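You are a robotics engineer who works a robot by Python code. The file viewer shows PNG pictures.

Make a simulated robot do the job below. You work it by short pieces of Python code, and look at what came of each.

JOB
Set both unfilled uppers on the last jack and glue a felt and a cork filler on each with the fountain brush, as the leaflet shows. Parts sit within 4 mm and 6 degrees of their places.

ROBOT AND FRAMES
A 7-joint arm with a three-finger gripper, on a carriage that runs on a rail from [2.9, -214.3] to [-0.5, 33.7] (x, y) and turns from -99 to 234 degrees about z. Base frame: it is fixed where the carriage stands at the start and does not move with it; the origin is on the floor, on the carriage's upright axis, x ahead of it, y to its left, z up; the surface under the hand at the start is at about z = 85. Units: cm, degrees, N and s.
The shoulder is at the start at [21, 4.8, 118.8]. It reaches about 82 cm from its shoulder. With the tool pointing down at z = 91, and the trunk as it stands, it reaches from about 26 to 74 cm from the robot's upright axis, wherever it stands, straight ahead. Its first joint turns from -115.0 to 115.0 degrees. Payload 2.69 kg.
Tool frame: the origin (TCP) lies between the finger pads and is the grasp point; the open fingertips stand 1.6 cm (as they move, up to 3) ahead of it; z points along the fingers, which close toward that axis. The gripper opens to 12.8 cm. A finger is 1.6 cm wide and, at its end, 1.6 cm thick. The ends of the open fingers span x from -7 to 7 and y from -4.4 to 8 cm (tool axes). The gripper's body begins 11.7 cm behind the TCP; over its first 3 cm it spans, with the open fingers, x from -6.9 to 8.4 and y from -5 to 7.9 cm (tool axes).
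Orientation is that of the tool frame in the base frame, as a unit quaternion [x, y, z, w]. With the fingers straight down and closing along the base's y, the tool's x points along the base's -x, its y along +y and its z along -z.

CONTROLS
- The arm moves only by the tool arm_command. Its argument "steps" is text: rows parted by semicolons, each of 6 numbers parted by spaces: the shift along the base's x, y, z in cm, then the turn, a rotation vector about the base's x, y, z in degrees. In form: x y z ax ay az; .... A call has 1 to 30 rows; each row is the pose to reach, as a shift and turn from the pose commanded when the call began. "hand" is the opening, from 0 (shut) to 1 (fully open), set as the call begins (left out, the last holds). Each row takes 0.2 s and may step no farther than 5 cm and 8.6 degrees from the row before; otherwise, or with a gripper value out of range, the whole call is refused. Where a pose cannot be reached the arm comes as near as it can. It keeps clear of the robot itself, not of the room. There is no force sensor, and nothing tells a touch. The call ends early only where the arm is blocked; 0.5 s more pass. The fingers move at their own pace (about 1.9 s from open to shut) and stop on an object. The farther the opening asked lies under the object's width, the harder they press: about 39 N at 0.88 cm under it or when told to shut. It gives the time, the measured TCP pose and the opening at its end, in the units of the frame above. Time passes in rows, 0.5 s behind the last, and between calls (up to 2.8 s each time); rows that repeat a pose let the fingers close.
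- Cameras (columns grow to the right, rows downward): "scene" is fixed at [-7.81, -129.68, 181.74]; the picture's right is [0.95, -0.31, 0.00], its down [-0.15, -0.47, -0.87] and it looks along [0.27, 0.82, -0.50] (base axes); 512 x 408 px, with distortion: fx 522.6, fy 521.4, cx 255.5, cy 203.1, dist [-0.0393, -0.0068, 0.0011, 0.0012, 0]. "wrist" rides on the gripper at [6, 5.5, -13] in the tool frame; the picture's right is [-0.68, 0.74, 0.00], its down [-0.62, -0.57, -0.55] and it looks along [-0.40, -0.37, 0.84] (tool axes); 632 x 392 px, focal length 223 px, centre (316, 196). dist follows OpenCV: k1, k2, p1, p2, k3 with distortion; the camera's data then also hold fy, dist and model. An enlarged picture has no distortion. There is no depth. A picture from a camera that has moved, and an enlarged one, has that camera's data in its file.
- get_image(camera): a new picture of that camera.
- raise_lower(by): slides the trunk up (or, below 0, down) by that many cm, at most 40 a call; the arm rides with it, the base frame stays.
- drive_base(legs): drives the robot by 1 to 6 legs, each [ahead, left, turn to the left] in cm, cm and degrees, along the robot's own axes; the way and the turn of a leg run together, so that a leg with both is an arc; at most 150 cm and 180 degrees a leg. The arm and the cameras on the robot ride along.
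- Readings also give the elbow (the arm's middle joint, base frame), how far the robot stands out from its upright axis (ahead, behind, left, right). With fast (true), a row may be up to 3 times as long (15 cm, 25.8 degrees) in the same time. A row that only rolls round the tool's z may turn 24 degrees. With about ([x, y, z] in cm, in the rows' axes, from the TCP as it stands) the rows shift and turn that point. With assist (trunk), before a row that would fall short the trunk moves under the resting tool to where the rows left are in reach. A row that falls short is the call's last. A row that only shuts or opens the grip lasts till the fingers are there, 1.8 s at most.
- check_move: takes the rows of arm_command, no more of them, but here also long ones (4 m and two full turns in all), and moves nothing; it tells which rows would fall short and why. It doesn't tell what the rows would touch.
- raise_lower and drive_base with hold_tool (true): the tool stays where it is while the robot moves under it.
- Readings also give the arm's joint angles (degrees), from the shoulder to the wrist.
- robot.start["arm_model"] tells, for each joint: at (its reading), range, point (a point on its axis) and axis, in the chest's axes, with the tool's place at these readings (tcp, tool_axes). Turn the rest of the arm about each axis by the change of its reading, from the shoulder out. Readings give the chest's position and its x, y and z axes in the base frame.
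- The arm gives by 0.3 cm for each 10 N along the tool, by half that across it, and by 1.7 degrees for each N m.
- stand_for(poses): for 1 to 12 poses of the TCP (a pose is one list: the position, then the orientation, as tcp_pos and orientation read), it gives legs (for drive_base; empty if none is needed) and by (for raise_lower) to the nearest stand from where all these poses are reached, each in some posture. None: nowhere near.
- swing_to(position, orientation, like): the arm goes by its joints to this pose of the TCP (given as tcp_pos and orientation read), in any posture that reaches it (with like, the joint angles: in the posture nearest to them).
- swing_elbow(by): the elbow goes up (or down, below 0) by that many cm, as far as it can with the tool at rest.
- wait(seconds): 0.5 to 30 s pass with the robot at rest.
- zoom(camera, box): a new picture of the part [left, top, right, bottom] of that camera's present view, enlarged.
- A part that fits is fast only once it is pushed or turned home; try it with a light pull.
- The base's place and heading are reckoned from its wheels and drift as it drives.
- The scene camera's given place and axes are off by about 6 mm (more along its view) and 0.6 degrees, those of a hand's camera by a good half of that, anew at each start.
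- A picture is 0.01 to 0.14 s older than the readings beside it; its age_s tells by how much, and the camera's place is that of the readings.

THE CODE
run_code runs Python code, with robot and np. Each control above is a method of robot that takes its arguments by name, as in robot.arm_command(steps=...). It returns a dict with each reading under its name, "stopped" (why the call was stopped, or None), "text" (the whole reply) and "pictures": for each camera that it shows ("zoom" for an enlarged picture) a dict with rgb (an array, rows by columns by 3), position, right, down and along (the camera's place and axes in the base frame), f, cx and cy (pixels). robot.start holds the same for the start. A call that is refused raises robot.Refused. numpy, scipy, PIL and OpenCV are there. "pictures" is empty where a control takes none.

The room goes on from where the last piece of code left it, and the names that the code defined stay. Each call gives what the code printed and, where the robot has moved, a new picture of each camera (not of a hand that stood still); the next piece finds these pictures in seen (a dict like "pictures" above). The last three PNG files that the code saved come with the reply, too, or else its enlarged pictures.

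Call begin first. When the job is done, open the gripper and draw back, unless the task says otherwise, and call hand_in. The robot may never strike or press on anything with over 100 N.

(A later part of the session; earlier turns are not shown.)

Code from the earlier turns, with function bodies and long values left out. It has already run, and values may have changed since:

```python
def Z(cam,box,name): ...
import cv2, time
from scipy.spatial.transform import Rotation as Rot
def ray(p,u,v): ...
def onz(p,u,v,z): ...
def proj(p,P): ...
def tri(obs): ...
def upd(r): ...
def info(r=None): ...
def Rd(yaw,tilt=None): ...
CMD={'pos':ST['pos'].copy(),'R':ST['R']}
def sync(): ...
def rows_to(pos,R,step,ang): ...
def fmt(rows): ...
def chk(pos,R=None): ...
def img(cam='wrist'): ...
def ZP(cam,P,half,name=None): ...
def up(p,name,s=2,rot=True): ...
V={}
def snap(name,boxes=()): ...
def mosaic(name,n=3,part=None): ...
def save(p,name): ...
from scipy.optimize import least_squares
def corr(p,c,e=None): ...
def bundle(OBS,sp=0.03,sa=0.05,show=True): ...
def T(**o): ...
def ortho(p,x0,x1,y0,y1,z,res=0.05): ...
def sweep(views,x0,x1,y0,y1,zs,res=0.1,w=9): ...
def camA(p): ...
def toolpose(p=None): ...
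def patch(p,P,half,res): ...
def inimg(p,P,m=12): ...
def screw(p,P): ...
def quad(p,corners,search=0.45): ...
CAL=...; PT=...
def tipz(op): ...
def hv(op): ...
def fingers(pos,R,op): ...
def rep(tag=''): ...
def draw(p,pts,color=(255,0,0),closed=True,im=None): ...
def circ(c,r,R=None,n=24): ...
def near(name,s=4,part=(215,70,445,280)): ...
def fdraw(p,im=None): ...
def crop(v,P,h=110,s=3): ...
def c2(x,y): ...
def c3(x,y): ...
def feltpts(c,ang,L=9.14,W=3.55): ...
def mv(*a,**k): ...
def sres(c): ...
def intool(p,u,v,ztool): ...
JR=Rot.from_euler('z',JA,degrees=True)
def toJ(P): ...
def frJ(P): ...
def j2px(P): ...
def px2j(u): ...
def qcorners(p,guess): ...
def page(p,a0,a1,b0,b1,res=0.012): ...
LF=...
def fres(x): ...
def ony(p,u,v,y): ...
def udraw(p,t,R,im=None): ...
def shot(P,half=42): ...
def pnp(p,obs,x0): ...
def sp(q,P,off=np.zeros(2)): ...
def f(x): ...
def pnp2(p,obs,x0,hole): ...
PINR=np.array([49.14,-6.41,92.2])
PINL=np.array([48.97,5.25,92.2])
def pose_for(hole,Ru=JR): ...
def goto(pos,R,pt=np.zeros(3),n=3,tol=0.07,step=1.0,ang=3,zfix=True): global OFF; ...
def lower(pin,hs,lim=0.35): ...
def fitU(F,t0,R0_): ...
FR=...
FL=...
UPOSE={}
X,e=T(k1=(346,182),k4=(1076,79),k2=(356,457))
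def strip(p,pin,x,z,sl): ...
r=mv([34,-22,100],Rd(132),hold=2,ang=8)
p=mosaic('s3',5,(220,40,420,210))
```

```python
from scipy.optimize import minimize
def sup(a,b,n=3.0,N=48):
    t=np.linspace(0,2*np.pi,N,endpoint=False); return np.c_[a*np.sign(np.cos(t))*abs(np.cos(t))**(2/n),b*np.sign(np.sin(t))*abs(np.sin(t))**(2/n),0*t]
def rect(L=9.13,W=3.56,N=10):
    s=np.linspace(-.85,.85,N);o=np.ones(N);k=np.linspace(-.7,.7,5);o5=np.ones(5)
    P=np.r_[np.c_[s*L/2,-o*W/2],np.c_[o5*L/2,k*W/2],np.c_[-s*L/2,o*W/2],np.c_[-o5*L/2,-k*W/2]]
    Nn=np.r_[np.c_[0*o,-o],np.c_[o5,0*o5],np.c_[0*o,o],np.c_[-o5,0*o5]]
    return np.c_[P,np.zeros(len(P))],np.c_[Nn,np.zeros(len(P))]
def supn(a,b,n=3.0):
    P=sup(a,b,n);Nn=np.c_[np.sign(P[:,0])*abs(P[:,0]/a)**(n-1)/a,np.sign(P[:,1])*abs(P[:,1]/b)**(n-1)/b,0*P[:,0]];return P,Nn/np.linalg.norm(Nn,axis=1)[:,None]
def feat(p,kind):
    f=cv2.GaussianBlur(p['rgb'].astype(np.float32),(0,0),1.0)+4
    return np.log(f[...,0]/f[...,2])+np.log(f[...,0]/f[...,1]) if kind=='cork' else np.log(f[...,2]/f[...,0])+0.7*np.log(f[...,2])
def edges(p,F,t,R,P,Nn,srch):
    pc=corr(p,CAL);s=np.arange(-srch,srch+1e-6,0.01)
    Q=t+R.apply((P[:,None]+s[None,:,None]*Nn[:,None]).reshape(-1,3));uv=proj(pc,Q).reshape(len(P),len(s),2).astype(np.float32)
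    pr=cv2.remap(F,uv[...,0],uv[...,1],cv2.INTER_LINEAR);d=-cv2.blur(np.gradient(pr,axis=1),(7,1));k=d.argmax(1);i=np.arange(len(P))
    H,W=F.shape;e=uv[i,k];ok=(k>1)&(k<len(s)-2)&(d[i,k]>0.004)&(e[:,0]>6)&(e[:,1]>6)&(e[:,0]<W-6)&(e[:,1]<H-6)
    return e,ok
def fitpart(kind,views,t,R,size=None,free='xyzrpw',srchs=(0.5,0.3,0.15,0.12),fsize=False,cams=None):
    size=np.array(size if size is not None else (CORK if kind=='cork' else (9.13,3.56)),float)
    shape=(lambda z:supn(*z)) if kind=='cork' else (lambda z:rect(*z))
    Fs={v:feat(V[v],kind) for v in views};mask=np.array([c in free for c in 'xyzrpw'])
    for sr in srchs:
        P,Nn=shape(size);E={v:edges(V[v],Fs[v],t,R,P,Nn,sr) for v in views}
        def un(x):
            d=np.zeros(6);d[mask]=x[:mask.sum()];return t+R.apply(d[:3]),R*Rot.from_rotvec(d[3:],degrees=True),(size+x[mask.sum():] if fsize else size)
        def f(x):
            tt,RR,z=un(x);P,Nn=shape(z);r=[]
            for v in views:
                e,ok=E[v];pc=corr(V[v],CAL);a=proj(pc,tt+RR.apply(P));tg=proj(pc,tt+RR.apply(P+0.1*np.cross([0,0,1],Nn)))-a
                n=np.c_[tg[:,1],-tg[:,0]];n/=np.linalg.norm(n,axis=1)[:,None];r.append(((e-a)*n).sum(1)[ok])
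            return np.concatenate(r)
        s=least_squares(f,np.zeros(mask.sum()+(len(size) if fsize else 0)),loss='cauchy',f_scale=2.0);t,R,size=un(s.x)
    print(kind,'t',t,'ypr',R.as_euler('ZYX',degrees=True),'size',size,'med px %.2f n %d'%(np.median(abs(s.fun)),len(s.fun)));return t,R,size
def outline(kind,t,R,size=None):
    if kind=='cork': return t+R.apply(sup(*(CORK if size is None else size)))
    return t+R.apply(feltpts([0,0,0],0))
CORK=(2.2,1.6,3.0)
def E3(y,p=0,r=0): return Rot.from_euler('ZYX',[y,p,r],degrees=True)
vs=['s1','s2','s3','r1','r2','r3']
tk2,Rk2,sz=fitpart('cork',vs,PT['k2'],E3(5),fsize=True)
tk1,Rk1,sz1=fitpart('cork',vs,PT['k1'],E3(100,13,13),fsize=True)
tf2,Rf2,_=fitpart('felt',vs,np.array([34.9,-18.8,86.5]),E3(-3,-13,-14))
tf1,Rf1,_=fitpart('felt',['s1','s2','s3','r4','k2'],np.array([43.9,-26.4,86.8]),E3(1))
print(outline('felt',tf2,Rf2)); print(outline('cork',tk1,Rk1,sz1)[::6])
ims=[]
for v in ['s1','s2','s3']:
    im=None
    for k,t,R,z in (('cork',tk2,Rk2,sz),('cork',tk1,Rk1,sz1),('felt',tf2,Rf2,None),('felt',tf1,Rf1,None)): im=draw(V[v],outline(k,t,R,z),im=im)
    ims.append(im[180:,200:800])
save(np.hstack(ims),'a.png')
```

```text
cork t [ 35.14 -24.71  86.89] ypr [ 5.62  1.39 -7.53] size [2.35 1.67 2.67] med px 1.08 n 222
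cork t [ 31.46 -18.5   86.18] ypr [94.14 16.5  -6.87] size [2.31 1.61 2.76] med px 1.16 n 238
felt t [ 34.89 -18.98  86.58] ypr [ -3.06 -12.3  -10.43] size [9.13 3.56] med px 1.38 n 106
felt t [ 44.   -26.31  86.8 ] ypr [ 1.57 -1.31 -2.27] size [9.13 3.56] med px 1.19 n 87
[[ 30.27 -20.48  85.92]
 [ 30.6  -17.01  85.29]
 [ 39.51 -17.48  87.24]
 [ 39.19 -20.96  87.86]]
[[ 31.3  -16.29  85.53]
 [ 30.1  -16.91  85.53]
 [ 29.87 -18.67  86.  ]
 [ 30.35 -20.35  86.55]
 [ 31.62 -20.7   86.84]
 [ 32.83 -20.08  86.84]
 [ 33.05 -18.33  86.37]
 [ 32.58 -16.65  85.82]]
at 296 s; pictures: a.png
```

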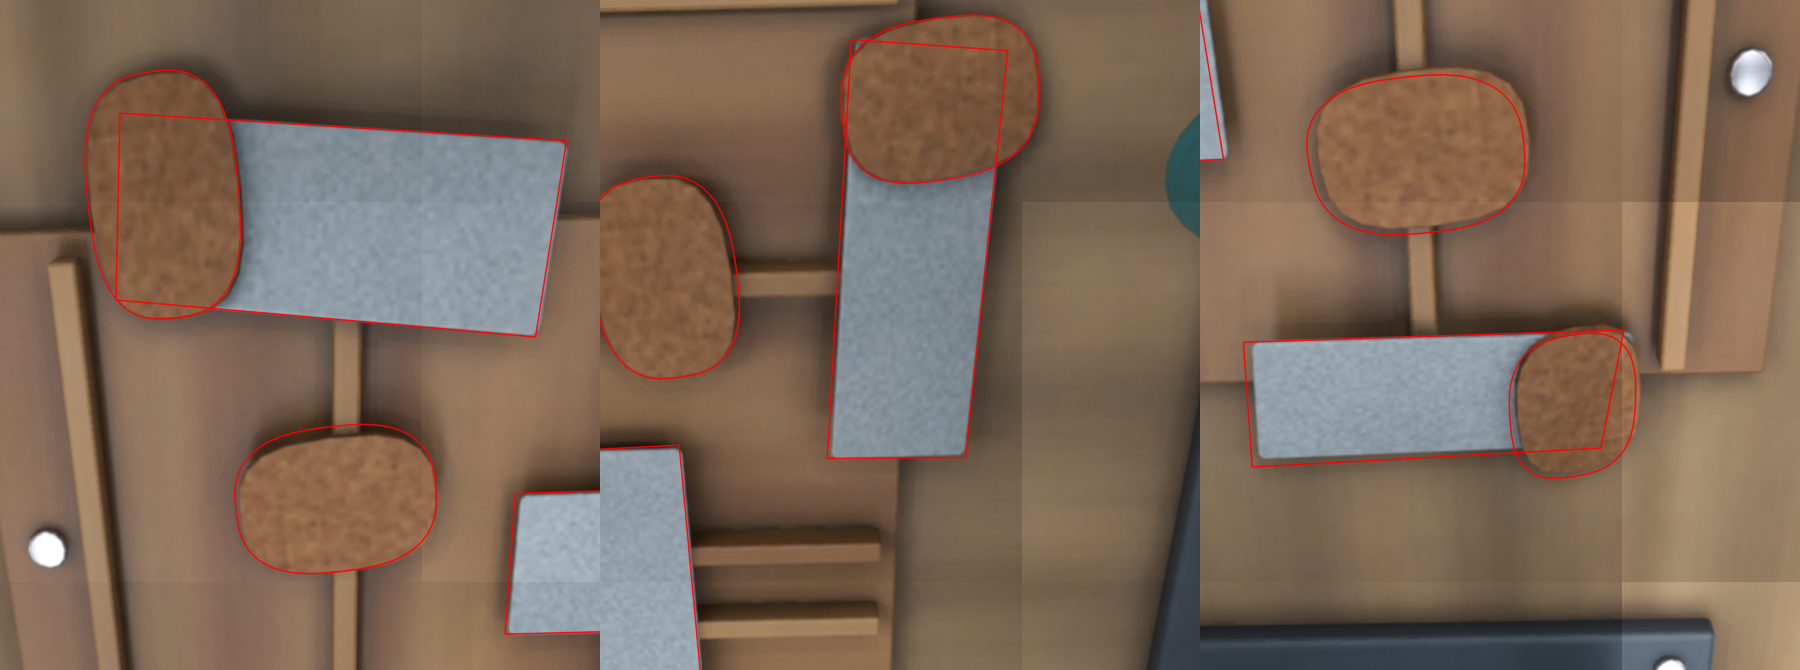

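```python
CORK=(2.27,1.6,2.75)
def rim(t,R,N=120): return t+R.apply(sup(*CORK,N=N))
def centre_grip(pts,Rg,c0):
    """TCP offset and finger circle radius at which all three fingers touch the outline"""
    Q=Rg.inv().apply(pts-c0)[:,:2]; A=np.radians([90,-30,210]); D=np.c_[np.cos(A),np.sin(A)]
    def f(x): return [np.linalg.norm(Q-(x[:2]+x[2]*d),axis=1).min()-0.8 for d in D]
    x=least_squares(f,[0,0,3.2]).x
    ks=[np.linalg.norm(Q-(x[:2]+x[2]*d),axis=1).argmin() for d in D]
    nrm=[((x[:2]+x[2]*d-Q[k])/0.8)@d for d,k in zip(D,ks)]
    return c0+Rg.apply([x[0],x[1],0]),x[2],ks,np.degrees(np.arccos(np.clip(nrm,-1,1)))
def floor(P):
    """highest thing under a fingertip disc"""
    h=85.1;w='table'
    for q in np.vstack([circ([P[0],P[1],0],0.78),[P]]):
        if 26.8<q[0]<48.7 and -33<q[1]<-19.15+0.014*(q[0]-26.8) and h<85.7: h,w=85.7,'board'
        for rx in (29.3,35.35,42.6,45.0):
            if abs(q[0]-rx)<0.32 and -32.6<q[1]<-19.5 and h<86.65: h,w=86.65,'rail'
        n=Rf2.apply([0,0,1]);z=tf2[2]-(n[0]*(q[0]-tf2[0])+n[1]*(q[1]-tf2[1]))/n[2];l=Rf2.inv().apply([q[0],q[1],z]-tf2)
        if abs(l[0])<4.57 and abs(l[1])<1.78 and z>h: h,w=z,'felt'
    return round(h,2),w
pts=rim(tk1,Rk1)
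for yaw in (-180,-172,-165,-158,-150,-142):
    Rg=Rd(yaw,(-7,0,0)); c,Rr,ks,na=centre_grip(pts,Rg,tk1); op=2*(Rr-0.8)
    G=c-Rg.apply([0,0,tipz(op)-0.7]); f0=fingers(G,Rg,op); f1=fingers(G,Rg,op+1.2)
    print(yaw,'op %.2f'%op,'normal off',na,'rim z',pts[ks,2],'tips',f0[:,2],'\n    ',f0[:,:2].tolist() and np.round(f0[:,:2],1).tolist(),[floor(f) for f in f0],[floor(f) for f in f1])
```

```text
-180 op 3.79 normal off [ 0.93 20.02 24.71] rim z [86.81 86.16 85.7 ] tips [85.86 85.37 85.37] 
     [[31.4, -21.6], [33.8, -17.6], [29.1, -17.6]] [(85.7, 'board'), (np.float64(86.29), 'felt'), (85.1, 'table')] [(85.7, 'board'), (np.float64(86.33), 'felt'), (85.1, 'table')]
-172 op 3.79 normal off [ 1.47 21.03 23.37] rim z [86.85 86.09 85.76] tips [85.85 85.33 85.41] 
     [[31.9, -21.6], [33.7, -17.3], [29.1, -17.9]] [(85.7, 'board'), (np.float64(86.21), 'felt'), (85.1, 'table')] [(85.7, 'board'), (np.float64(86.23), 'felt'), (85.1, 'table')]
-165 op 3.82 normal off [ 3.57 27.9  16.74] rim z [86.88 85.99 85.83] tips [85.84 85.29 85.44] 
     [[32.4, -21.5], [33.6, -17.0], [29.1, -18.2]] [(85.7, 'board'), (np.float64(86.13), 'felt'), (85.1, 'table')] [(85.7, 'board'), (np.float64(86.12), 'felt'), (85.1, 'table')]
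-158 op 3.86 normal off [10.56 22.77 15.55] rim z [86.88 85.93 85.88] tips [85.82 85.25 85.47] 
     [[32.8, -21.3], [33.5, -16.6], [29.1, -18.4]] [(np.float64(86.55), 'felt'), (np.float64(86.03), 'felt'), (85.7, 'board')] [(85.7, 'board'), (85.1, 'table'), (85.1, 'table')]
-150 op 3.89 normal off [16.87 22.19 11.23] rim z [86.87 85.82 85.92] tips [85.78 85.2  85.49] 
     [[33.2, -21.0], [33.2, -16.3], [29.1, -18.6]] [(np.float64(86.69), 'felt'), (85.1, 'table'), (85.7, 'board')] [(85.7, 'board'), (85.1, 'table'), (85.7, 'board')]
-142 op 3.90 normal off [21.4  16.61  0.71] rim z [86.83 85.73 86.  ] tips [85.74 85.16 85.52] 
     [[33.5, -20.6], [32.8, -15.9], [29.1, -18.8]] [(np.float64(86.77), 'felt'), (85.1, 'table'), (86.65, 'rail')] [(np.float64(86.84), 'felt'), (85.1, 'table'), (85.7, 'board')]
at 296 s; pictures: none, as the robot has not moved
```

```python
def gridmap(v,x0,x1,y0,y1,z,res=0.04):
    im=ortho(V[v],x0,x1,y0,y1,z,res).copy()
    for x in range(int(np.ceil(x0/5))*5,int(x1),5):
        u=int((x-x0)/res);cv2.line(im,(u,0),(u,im.shape[0]),(255,255,0),1);cv2.putText(im,str(x),(u+2,14),0,0.5,(255,255,0),1)
    for y in range(int(np.ceil(y0/5))*5,int(y1),5):
        w=int((y1-y)/res);cv2.line(im,(0,w),(im.shape[1],w),(255,255,0),1);cv2.putText(im,str(y),(2,w-3),0,0.5,(255,255,0),1)
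    return im
r=mv([38,-23,108],Rd(42),ang=8); r=mv([54,-22,112],Rd(42),hold=2); p=mosaic('m1',4,(150,0,480,240)); save(p,'b.png')
r=mv([58,-26,106],Rd(-48),hold=2,ang=8); p=mosaic('m2',4,(150,0,480,200)); save(p,'c.png')
save(gridmap('m2',42,76,-40,-10,85.1),'a.png')
```

```text
pos [ 37.99 -23.05 107.92] err [-0.01 -0.05 -0.08] ang 0.48 open 12.81 J [84.4, -70.5, 18.1, 116.7, -13.9, 52.6, -69.4] t 299.2
pos [ 54.06 -22.14 111.87] err [ 0.06 -0.14 -0.13] ang 0.17 open 12.81 J [63.0, -51.8, 33.6, 78.9, -22.6, 79.7, -75.8] t 301.0
pos [ 57.99 -26.05 105.96] err [-0.01 -0.05 -0.04] ang 0.26 open 12.81 J [57.8, -41.3, 45.7, 70.3, -21.0, 75.6, 10.0] t 304.0
at 304 s; pictures: scene, wrist, b.png, c.png, a.png
```

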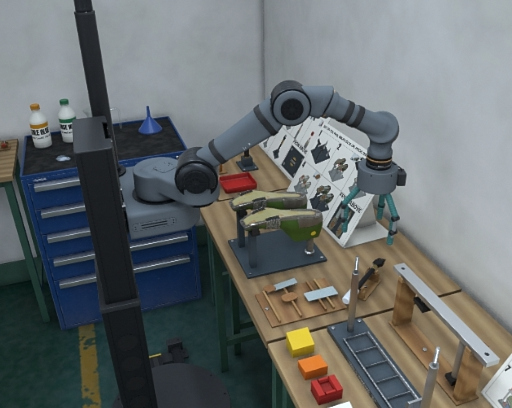

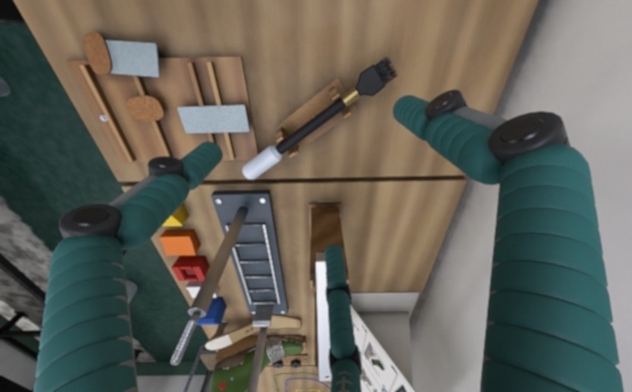

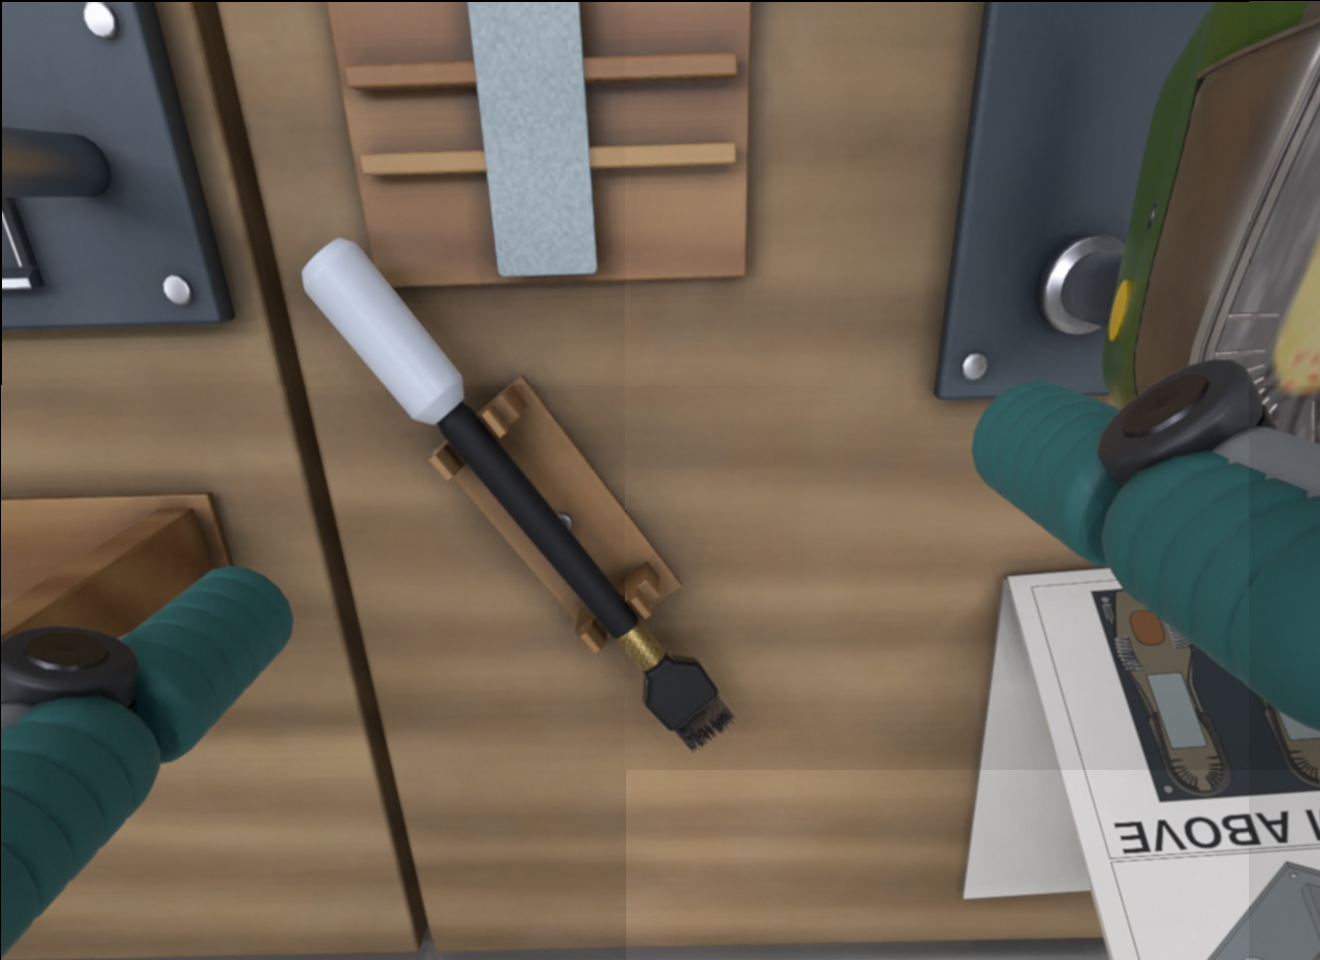

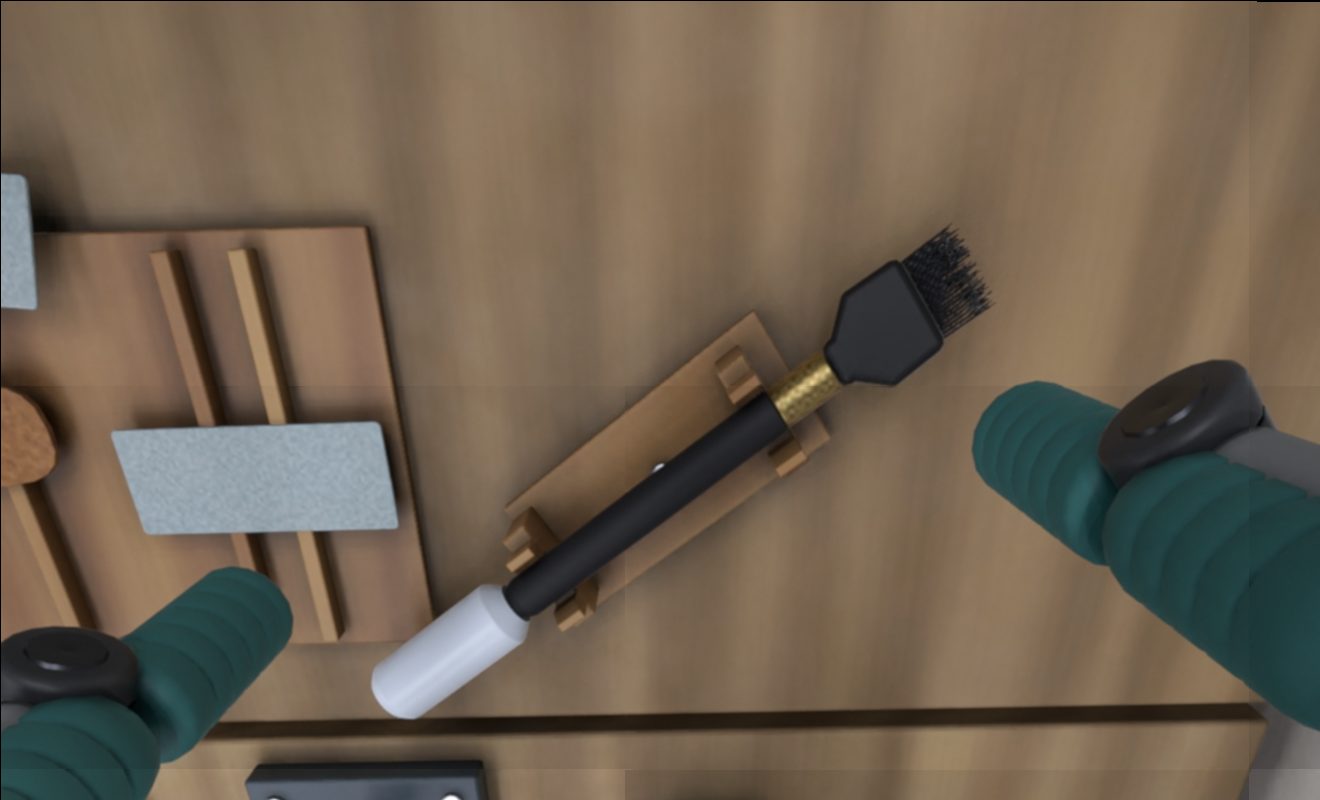

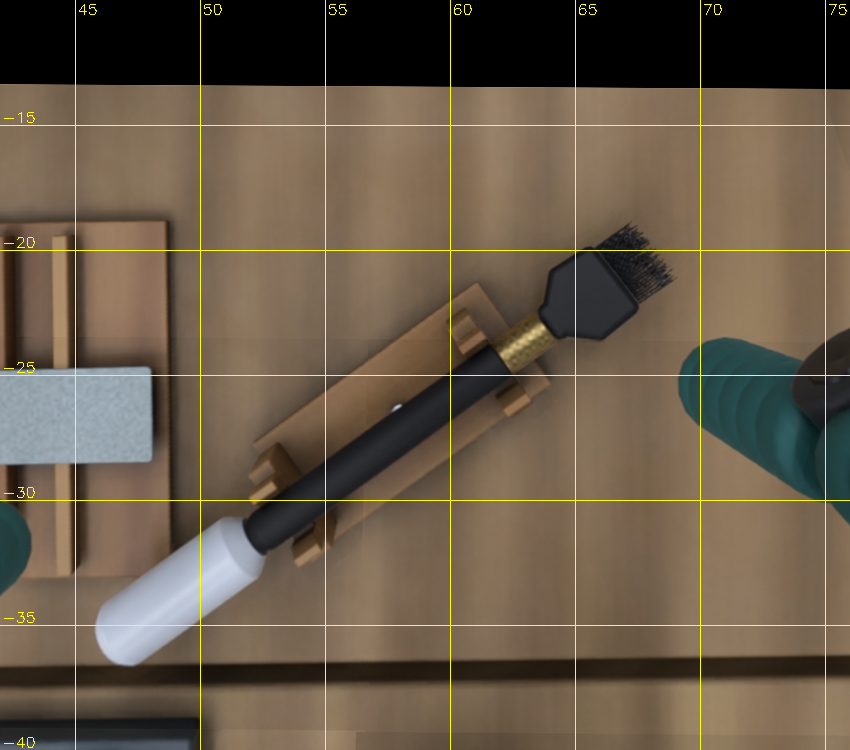

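```python
def feltgrip(t,R,side,k,s=0.0,d=0.2,W=3.57):
    Rr=(W+1.6)/1.5; op=2*(Rr-0.8); Rg=R*Rd((0 if side>0 else 180)+120*k)
    return t+R.apply([s,-side*Rr/4,tipz(op)-d]),Rg
Rp=E3(-3.06,-11.3,-8.8)
G,Rg=feltgrip(tf2,Rp,+1,-1,s=0.95,d=0.42); upv=-Rg.apply([0,0,1])
for op in (5.3,6.6): f=fingers(G,Rg,op); print(f,[floor(x) for x in f])
print('body',[ (G+upv*h) for h in (11.7,14,18)],'cam',G+Rg.apply([7,6.5,-14]),'cam2',G+Rg.apply([-5,2.9,-13]))
r=mv([46,-24,110],Rd(-90),ang=8); r=mv([35,-23,104],Rd(-123),hand=hv(6.6),ang=6)
r=mv(G+upv*6+[0,-2,0],Rg,step=2,ang=4); chk(G)
OFF=np.zeros(3); goto(G+upv*2.5+[0,-0.4,0],Rg)
p=near('g1'); im=fdraw(p); im=draw(p,outline('felt',tf2,Rf2),im=im); im=draw(p,outline('cork',tk1,Rk1),im=im); save(im,'a.png')
q=shot([32,-16,96],48); up(q,'b.png',2,False)
```

```text
[[ 38.61 -21.81  87.33]
 [ 36.12 -16.55  85.97]
 [ 32.76 -21.49  86.16]] [(85.7, 'board'), (np.float64(86.5), 'felt'), (85.7, 'board')]
[[ 39.12 -22.14  87.56]
 [ 36.16 -15.9   85.95]
 [ 32.17 -21.77  86.17]] [(85.7, 'board'), (85.1, 'table'), (85.7, 'board')]
body [array([ 33.11, -17.56, 100.71]), array([ 32.69, -17.18, 102.94]), array([ 31.95, -16.53, 106.81])] cam [ 41.86 -14.89 104.31] cam2 [ 32.4  -23.04 102.84]
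pos [ 45.89 -24.15 109.91] err [-0.11 -0.15 -0.09] ang 0.11 open 12.81 J [73.3, -58.9, 25.0, 99.2, -17.8, 65.4, 57.9] t 305.9
pos [ 35.02 -23.28 103.96] err [ 0.02 -0.28 -0.04] ang 0.29 open 6.56 J [84.8, -69.4, 19.2, 127.7, -9.7, 38.1, 97.6] t 307.7
pos [ 34.11 -20.48  95.  ] err [-0.06  0.01 -0.19] ang 0.41 open 6.56 J [-51.9, 116.7, 39.3, 123.0, 47.7, 8.4, 8.4] t 312.6
every row is in reach
at [ 34.86 -19.45  91.78] want [ 34.82 -19.46  91.79] rot [ 0.13  0.13 -0.3 ] OFF [ 0.07  0.07 -0.07] J [-63.4, 123.4, 47.3, 116.1, 53.6, 6.2, 8.0]
at 314 s; pictures: scene, wrist, a.png, b.png
```

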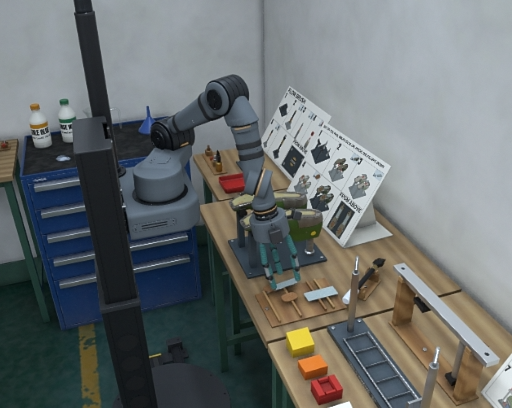

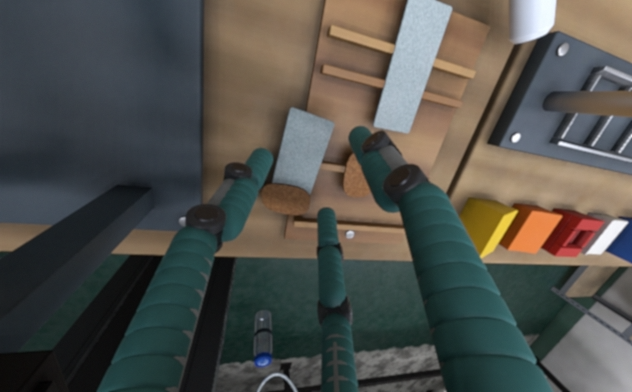

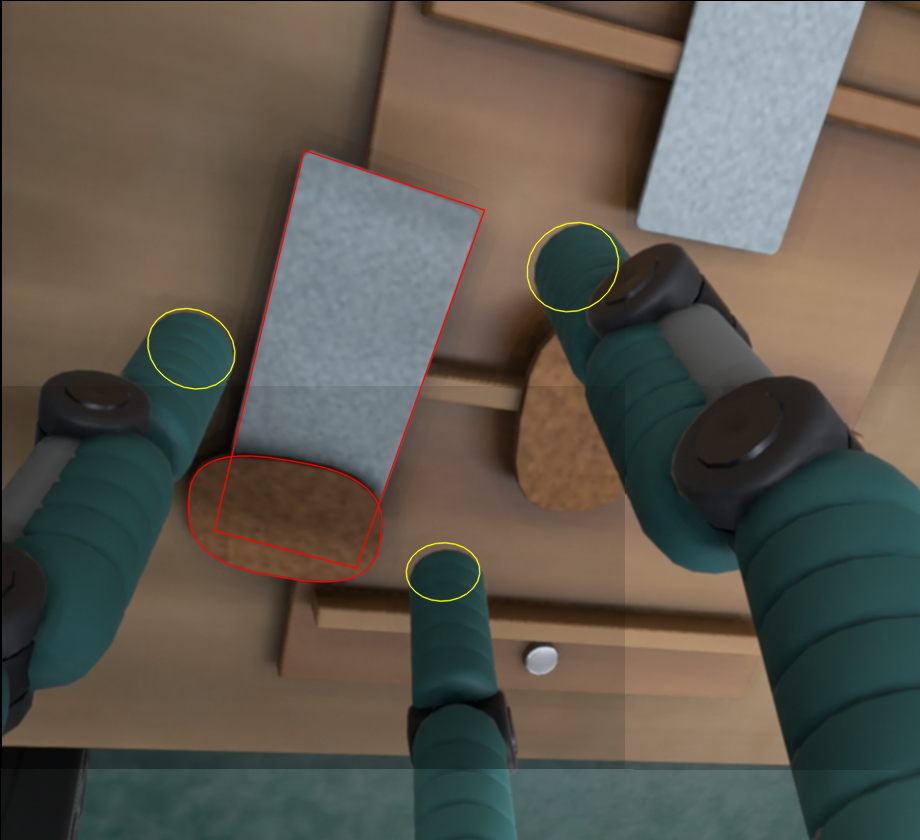

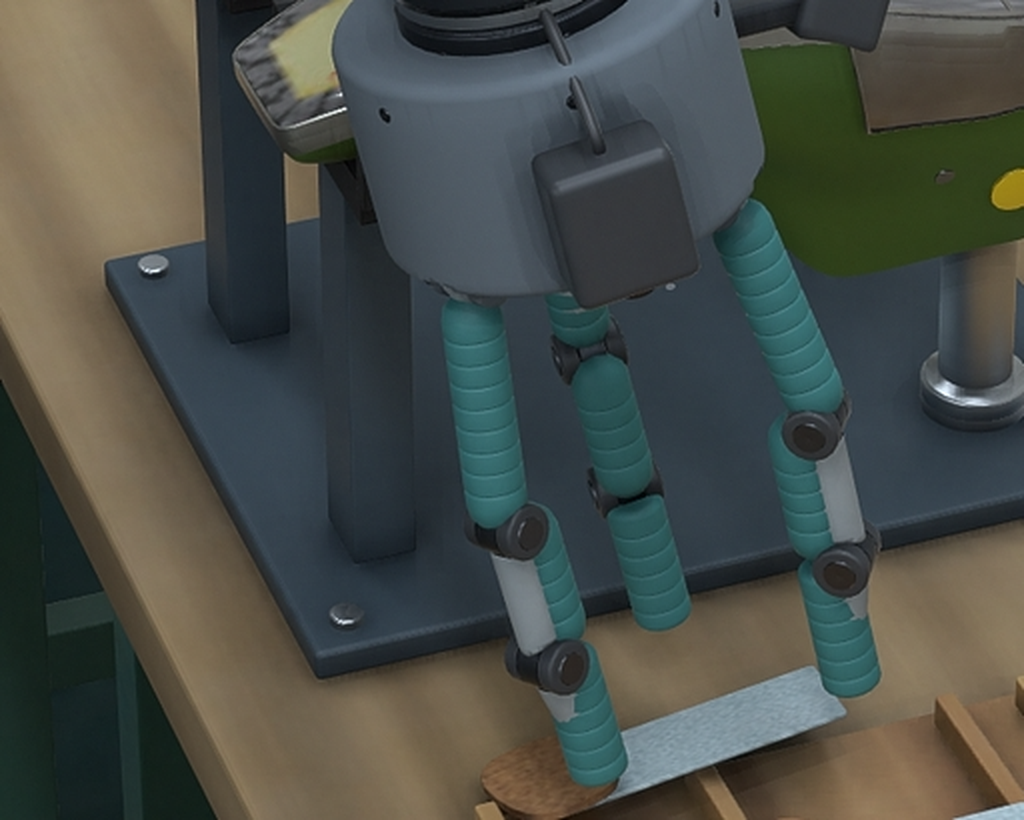

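```python
chk(G)
goto(G+upv*1.0+[0,0.0,0],Rg,step=0.5,n=1); goto(G,Rg,step=0.4,n=2)
p=near('g1'); im=fdraw(p); im=draw(p,outline('felt',tf2,Rf2),im=im); im1=draw(p,outline('cork',tk1,Rk1),im=im)
r=mv(hand=hv(5.75),hold=2,quiet=True); r=mv(hand=hv(4.85),hold=2,quiet=True); rep()
p=near('g2'); im=fdraw(p); im=draw(p,outline('felt',tf2,Rf2),im=im); im2=draw(p,outline('cork',tk1,Rk1),im=im); save(np.hstack([im1[100:700,100:750],im2[100:700,100:750]]),'a.png')
q=shot([35,-19,87],30); up(q,'b.png',2,False)
```

```text
every row is in reach
at [ 35.11 -19.09  90.36] want [ 35.09 -19.3   90.34] rot [ 0.05  0.   -0.34] OFF [ 0.04 -0.05 -0.02] J [-67.2, 125.7, 50.7, 113.1, 55.4, 5.6, 8.1]
at [ 35.27 -19.55  89.33] want [ 35.28 -19.46  89.37] rot [ 0.06  0.06 -0.19] OFF [0.05 0.06 0.04] J [-68.7, 126.7, 52.8, 111.1, 56.0, 5.4, 8.0]
 cmd [ 35.33 -19.41  89.41] is [ 35.25 -19.38  89.47] err [-0.08  0.02  0.06] rot [ 0.04  0.07 -0.23] open 5.21
at 321 s; pictures: scene, wrist, a.png, b.png
```

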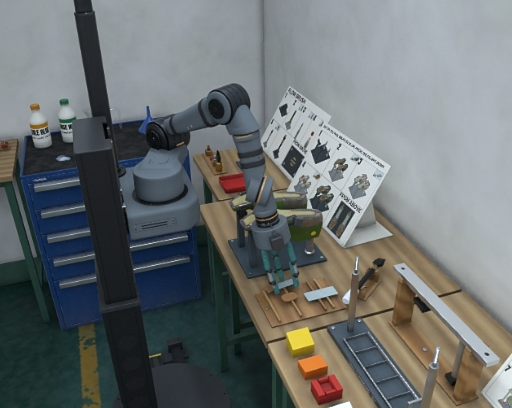

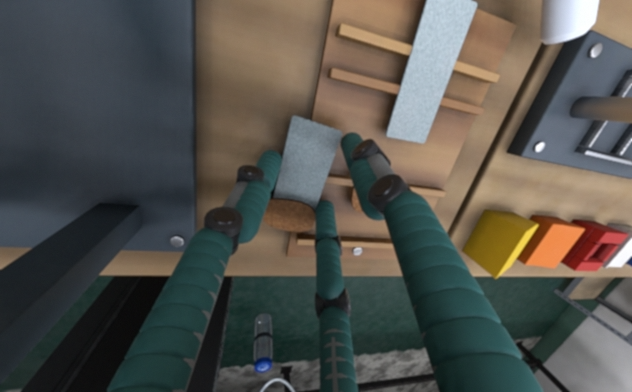

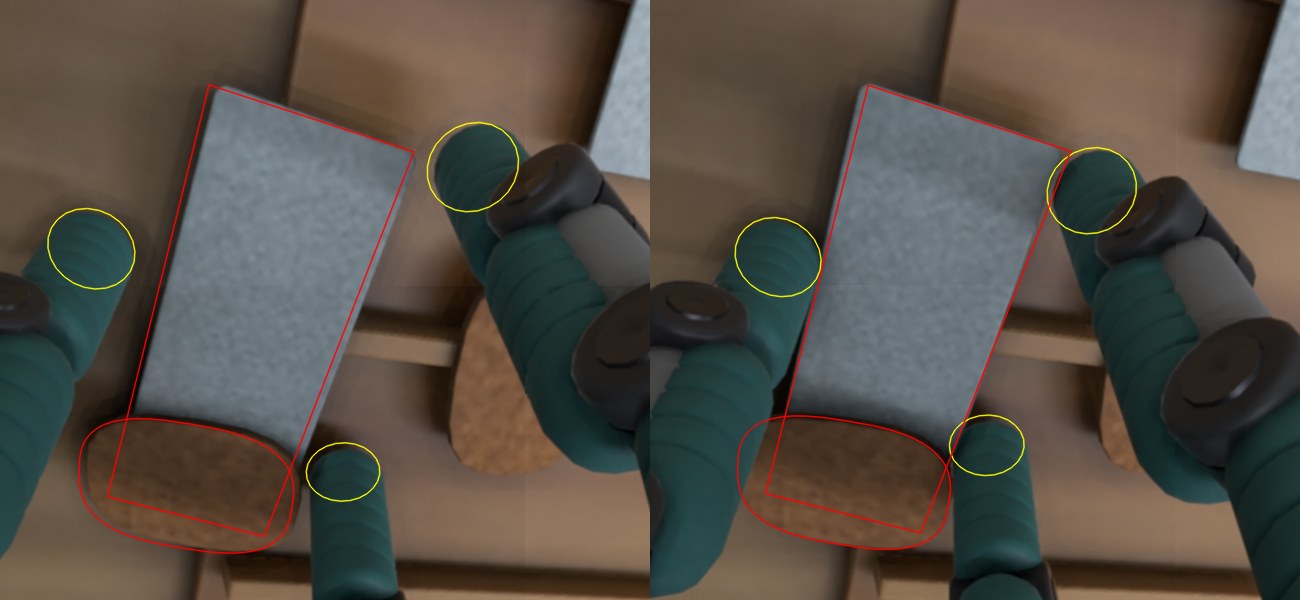

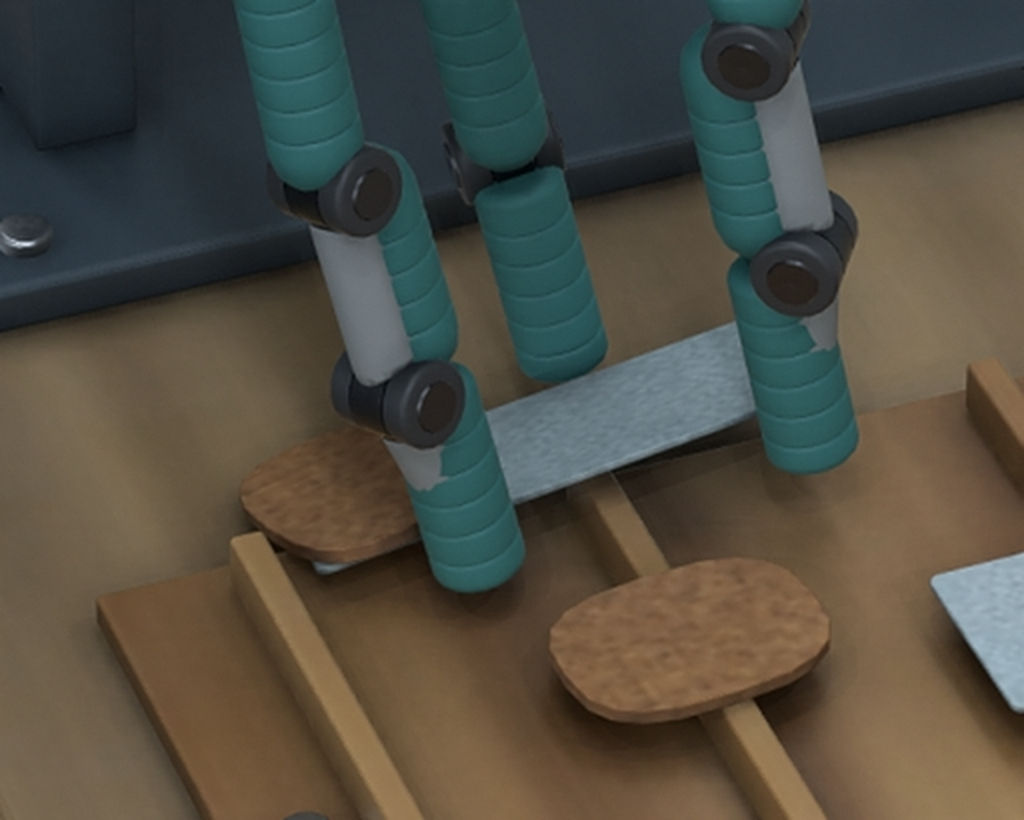

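```python
dR=E3(-3.06)*Rf2.inv(); piv=np.array([39.19,-20.96,87.86])
G1=piv+dR.apply(CMD['pos']-piv)+[0,0,0.35]; R1=dR*CMD['R']; print(G1,(R1*Rd(-123).inv()).as_rotvec(degrees=True)); chk(G1,R1)
r=mv(G1,R1,step=0.2,ang=1.2,hold=1); rep()
p=near('g2'); save(fdraw(p),'a.png')
q=shot([35,-19,88],30); up(q,'b.png',2,False)
```

```text
[ 35.73 -19.88  90.77] [1.68 0.9  0.11]
every row is in reach
pos [ 35.78 -20.    90.7 ] err [ 0.05 -0.12 -0.07] ang 0.18 open 5.21 J [1.5, 53.3, 42.6, 138.9, 47.6, 0.5, 20.5] t 324.1
 cmd [ 35.73 -19.88  90.77] is [ 35.72 -19.87  90.73] err [-0.01  0.   -0.03] rot [-0.13 -0.16 -0.17] open 5.21
at 324 s; pictures: scene, wrist, a.png, b.png
```

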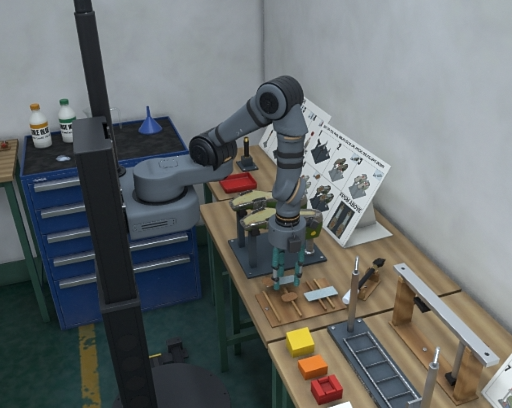

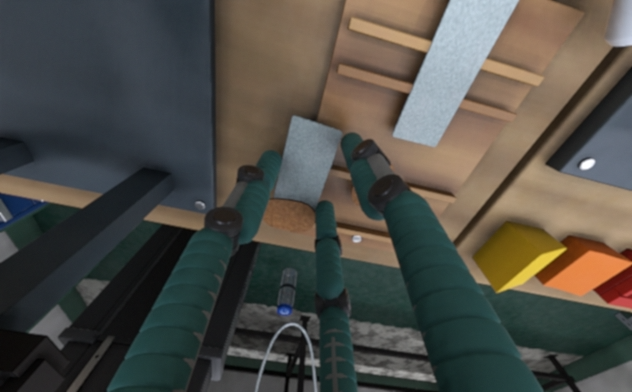

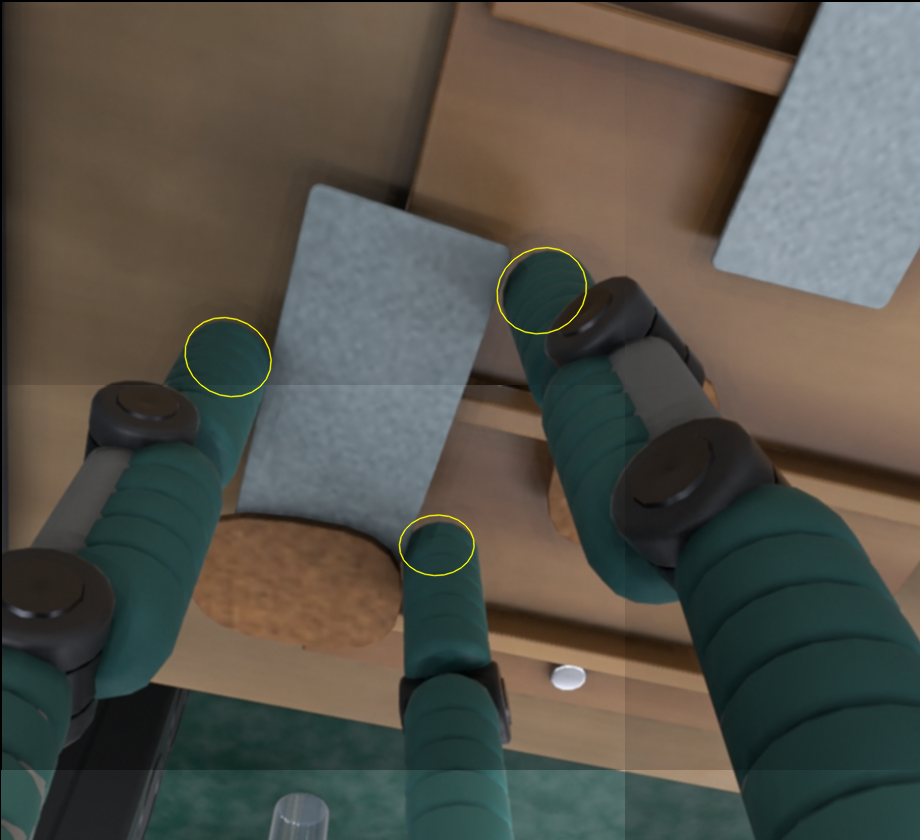

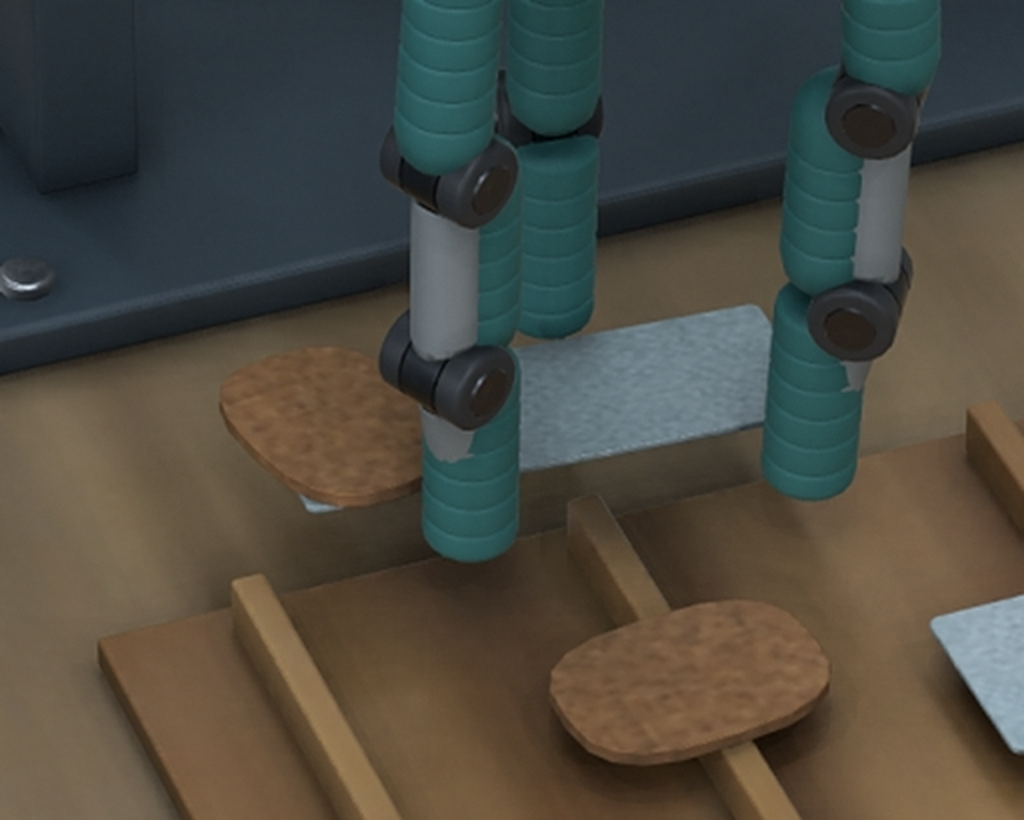

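```python
Rv=Rd(-123,(0.8,0.4,0))
chk([57.2,-19.5,91],Rv)
r=mv([46,-19.9,91.0],Rv,step=0.7,ang=1); r=mv([57.2,-19.2,91.0],step=0.7); r=mv([57.2,-17.7,89.2],step=0.4)
def touchdown(x,y,zs,lag=0.22):
    base=None
    for z in zs:
        r=mv([x,y,z],step=0.3,quiet=True); t,R=toolpose(); e=t[2]-z
        print('z %.2f is %.2f lag %.2f'%(z,t[2],e),(R*CMD['R'].inv()).as_rotvec(degrees=True),r['opening'])
        if e>lag: return t[2]
touchdown(57.2,-17.7,[88.7,88.4,88.25,88.1,87.95,87.8])
p=near('g2'); save(fdraw(p),'a.png')
```

```text
every row is in reach
pos [ 45.95 -19.85  91.02] err [-0.05  0.05  0.02] ang 0.05 open 5.21 J [27.3, -0.7, 44.6, 127.5, 0.9, 10.1, 90.5] t 327.5
pos [ 57.24 -19.31  91.02] err [ 0.04 -0.11  0.02] ang 0.16 open 5.21 J [22.2, -1.7, 53.7, 97.7, -7.4, 34.0, 92.6] t 331.3
pos [ 57.35 -17.74  89.1 ] err [ 0.15 -0.04 -0.1 ] ang 0.16 open 5.16 J [20.7, -1.8, 55.9, 98.7, -6.2, 30.2, 95.1] t 332.8
z 88.70 is 88.67 lag -0.03 [ 0.12  0.01 -0.  ] 5.16
z 88.40 is 88.57 lag 0.17 [ 0.   -0.02  0.04] 5.16
z 88.25 is 88.28 lag 0.03 [0.09 0.05 0.01] 5.16
z 88.10 is 88.15 lag 0.05 [ 0.1   0.01 -0.02] 5.16
z 87.95 is 88.04 lag 0.09 [-0.18 -0.24 -0.06] 5.16
z 87.80 is 88.00 lag 0.20 [-0.15 -0.41 -0.1 ] 5.16
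at 337 s; pictures: scene, wrist, a.png
```

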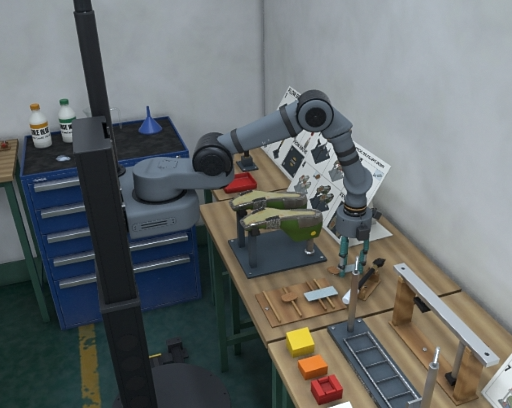

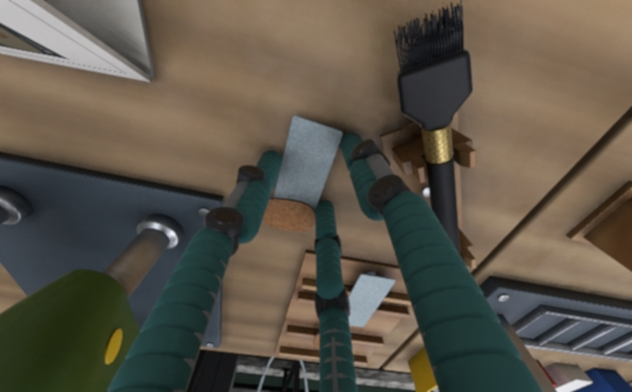

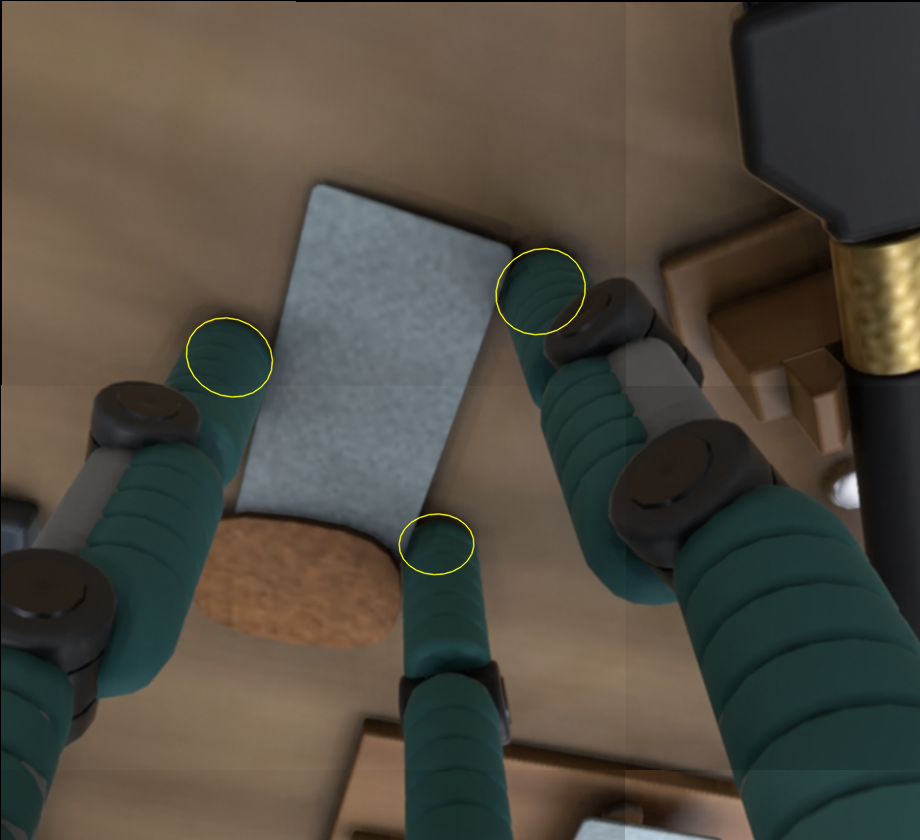

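```python
r=mv([57.2,-17.7,88.05],quiet=True); r=mv(hand=hv(5.7),hold=2,quiet=True); r=mv(hand=hv(6.3),hold=1,quiet=True)
r=mv([57.2,-17.7,91],step=0.6,quiet=True); r=mv([54,-18.5,98],Rd(-138),hand=hv(8),step=2,hold=2); p=near('n1',5,(230,50,420,220)); save(p,'a.png')
r=mv([54,-20,99],Rd(-100),hold=2,ang=6); p=near('n2',5,(230,50,420,220))
tk1,Rk1,sz1=fitpart('cork',['n1','n2'],np.array([52.7,-16.3,85.5]),E3(94),free='xyw',srchs=(0.7,0.4,0.2,0.12))
tf2,Rf2,_=fitpart('felt',['n1','n2'],np.array([56.3,-16.8,85.2]),E3(-3),free='xyw',srchs=(0.7,0.4,0.2,0.12))
save(np.hstack([draw(V[v],outline('felt',tf2,Rf2),im=draw(V[v],outline('cork',tk1,Rk1))) for v in ('n1','n2')]),'a.png')
```

```text
pos [ 53.87 -18.57  97.9 ] err [-0.13 -0.07 -0.1 ] ang 0.20 open 7.98 J [19.7, 2.4, 38.3, 110.4, -9.3, 36.3, 106.8] t 342.0
pos [ 53.97 -20.    99.  ] err [-0.03  0.    0.  ] ang 0.26 open 7.98 J [25.3, -3.9, 37.4, 108.3, -10.7, 39.7, 68.7] t 343.9
cork t [ 52.89 -16.33  85.5 ] ypr [99.17  0.    0.  ] size [2.27 1.6  2.75] med px 0.83 n 90
felt t [ 56.32 -16.71  85.2 ] ypr [-2.55  0.    0.  ] size [9.13 3.56] med px 1.30 n 38
at 344 s; pictures: scene, wrist, a.png
```

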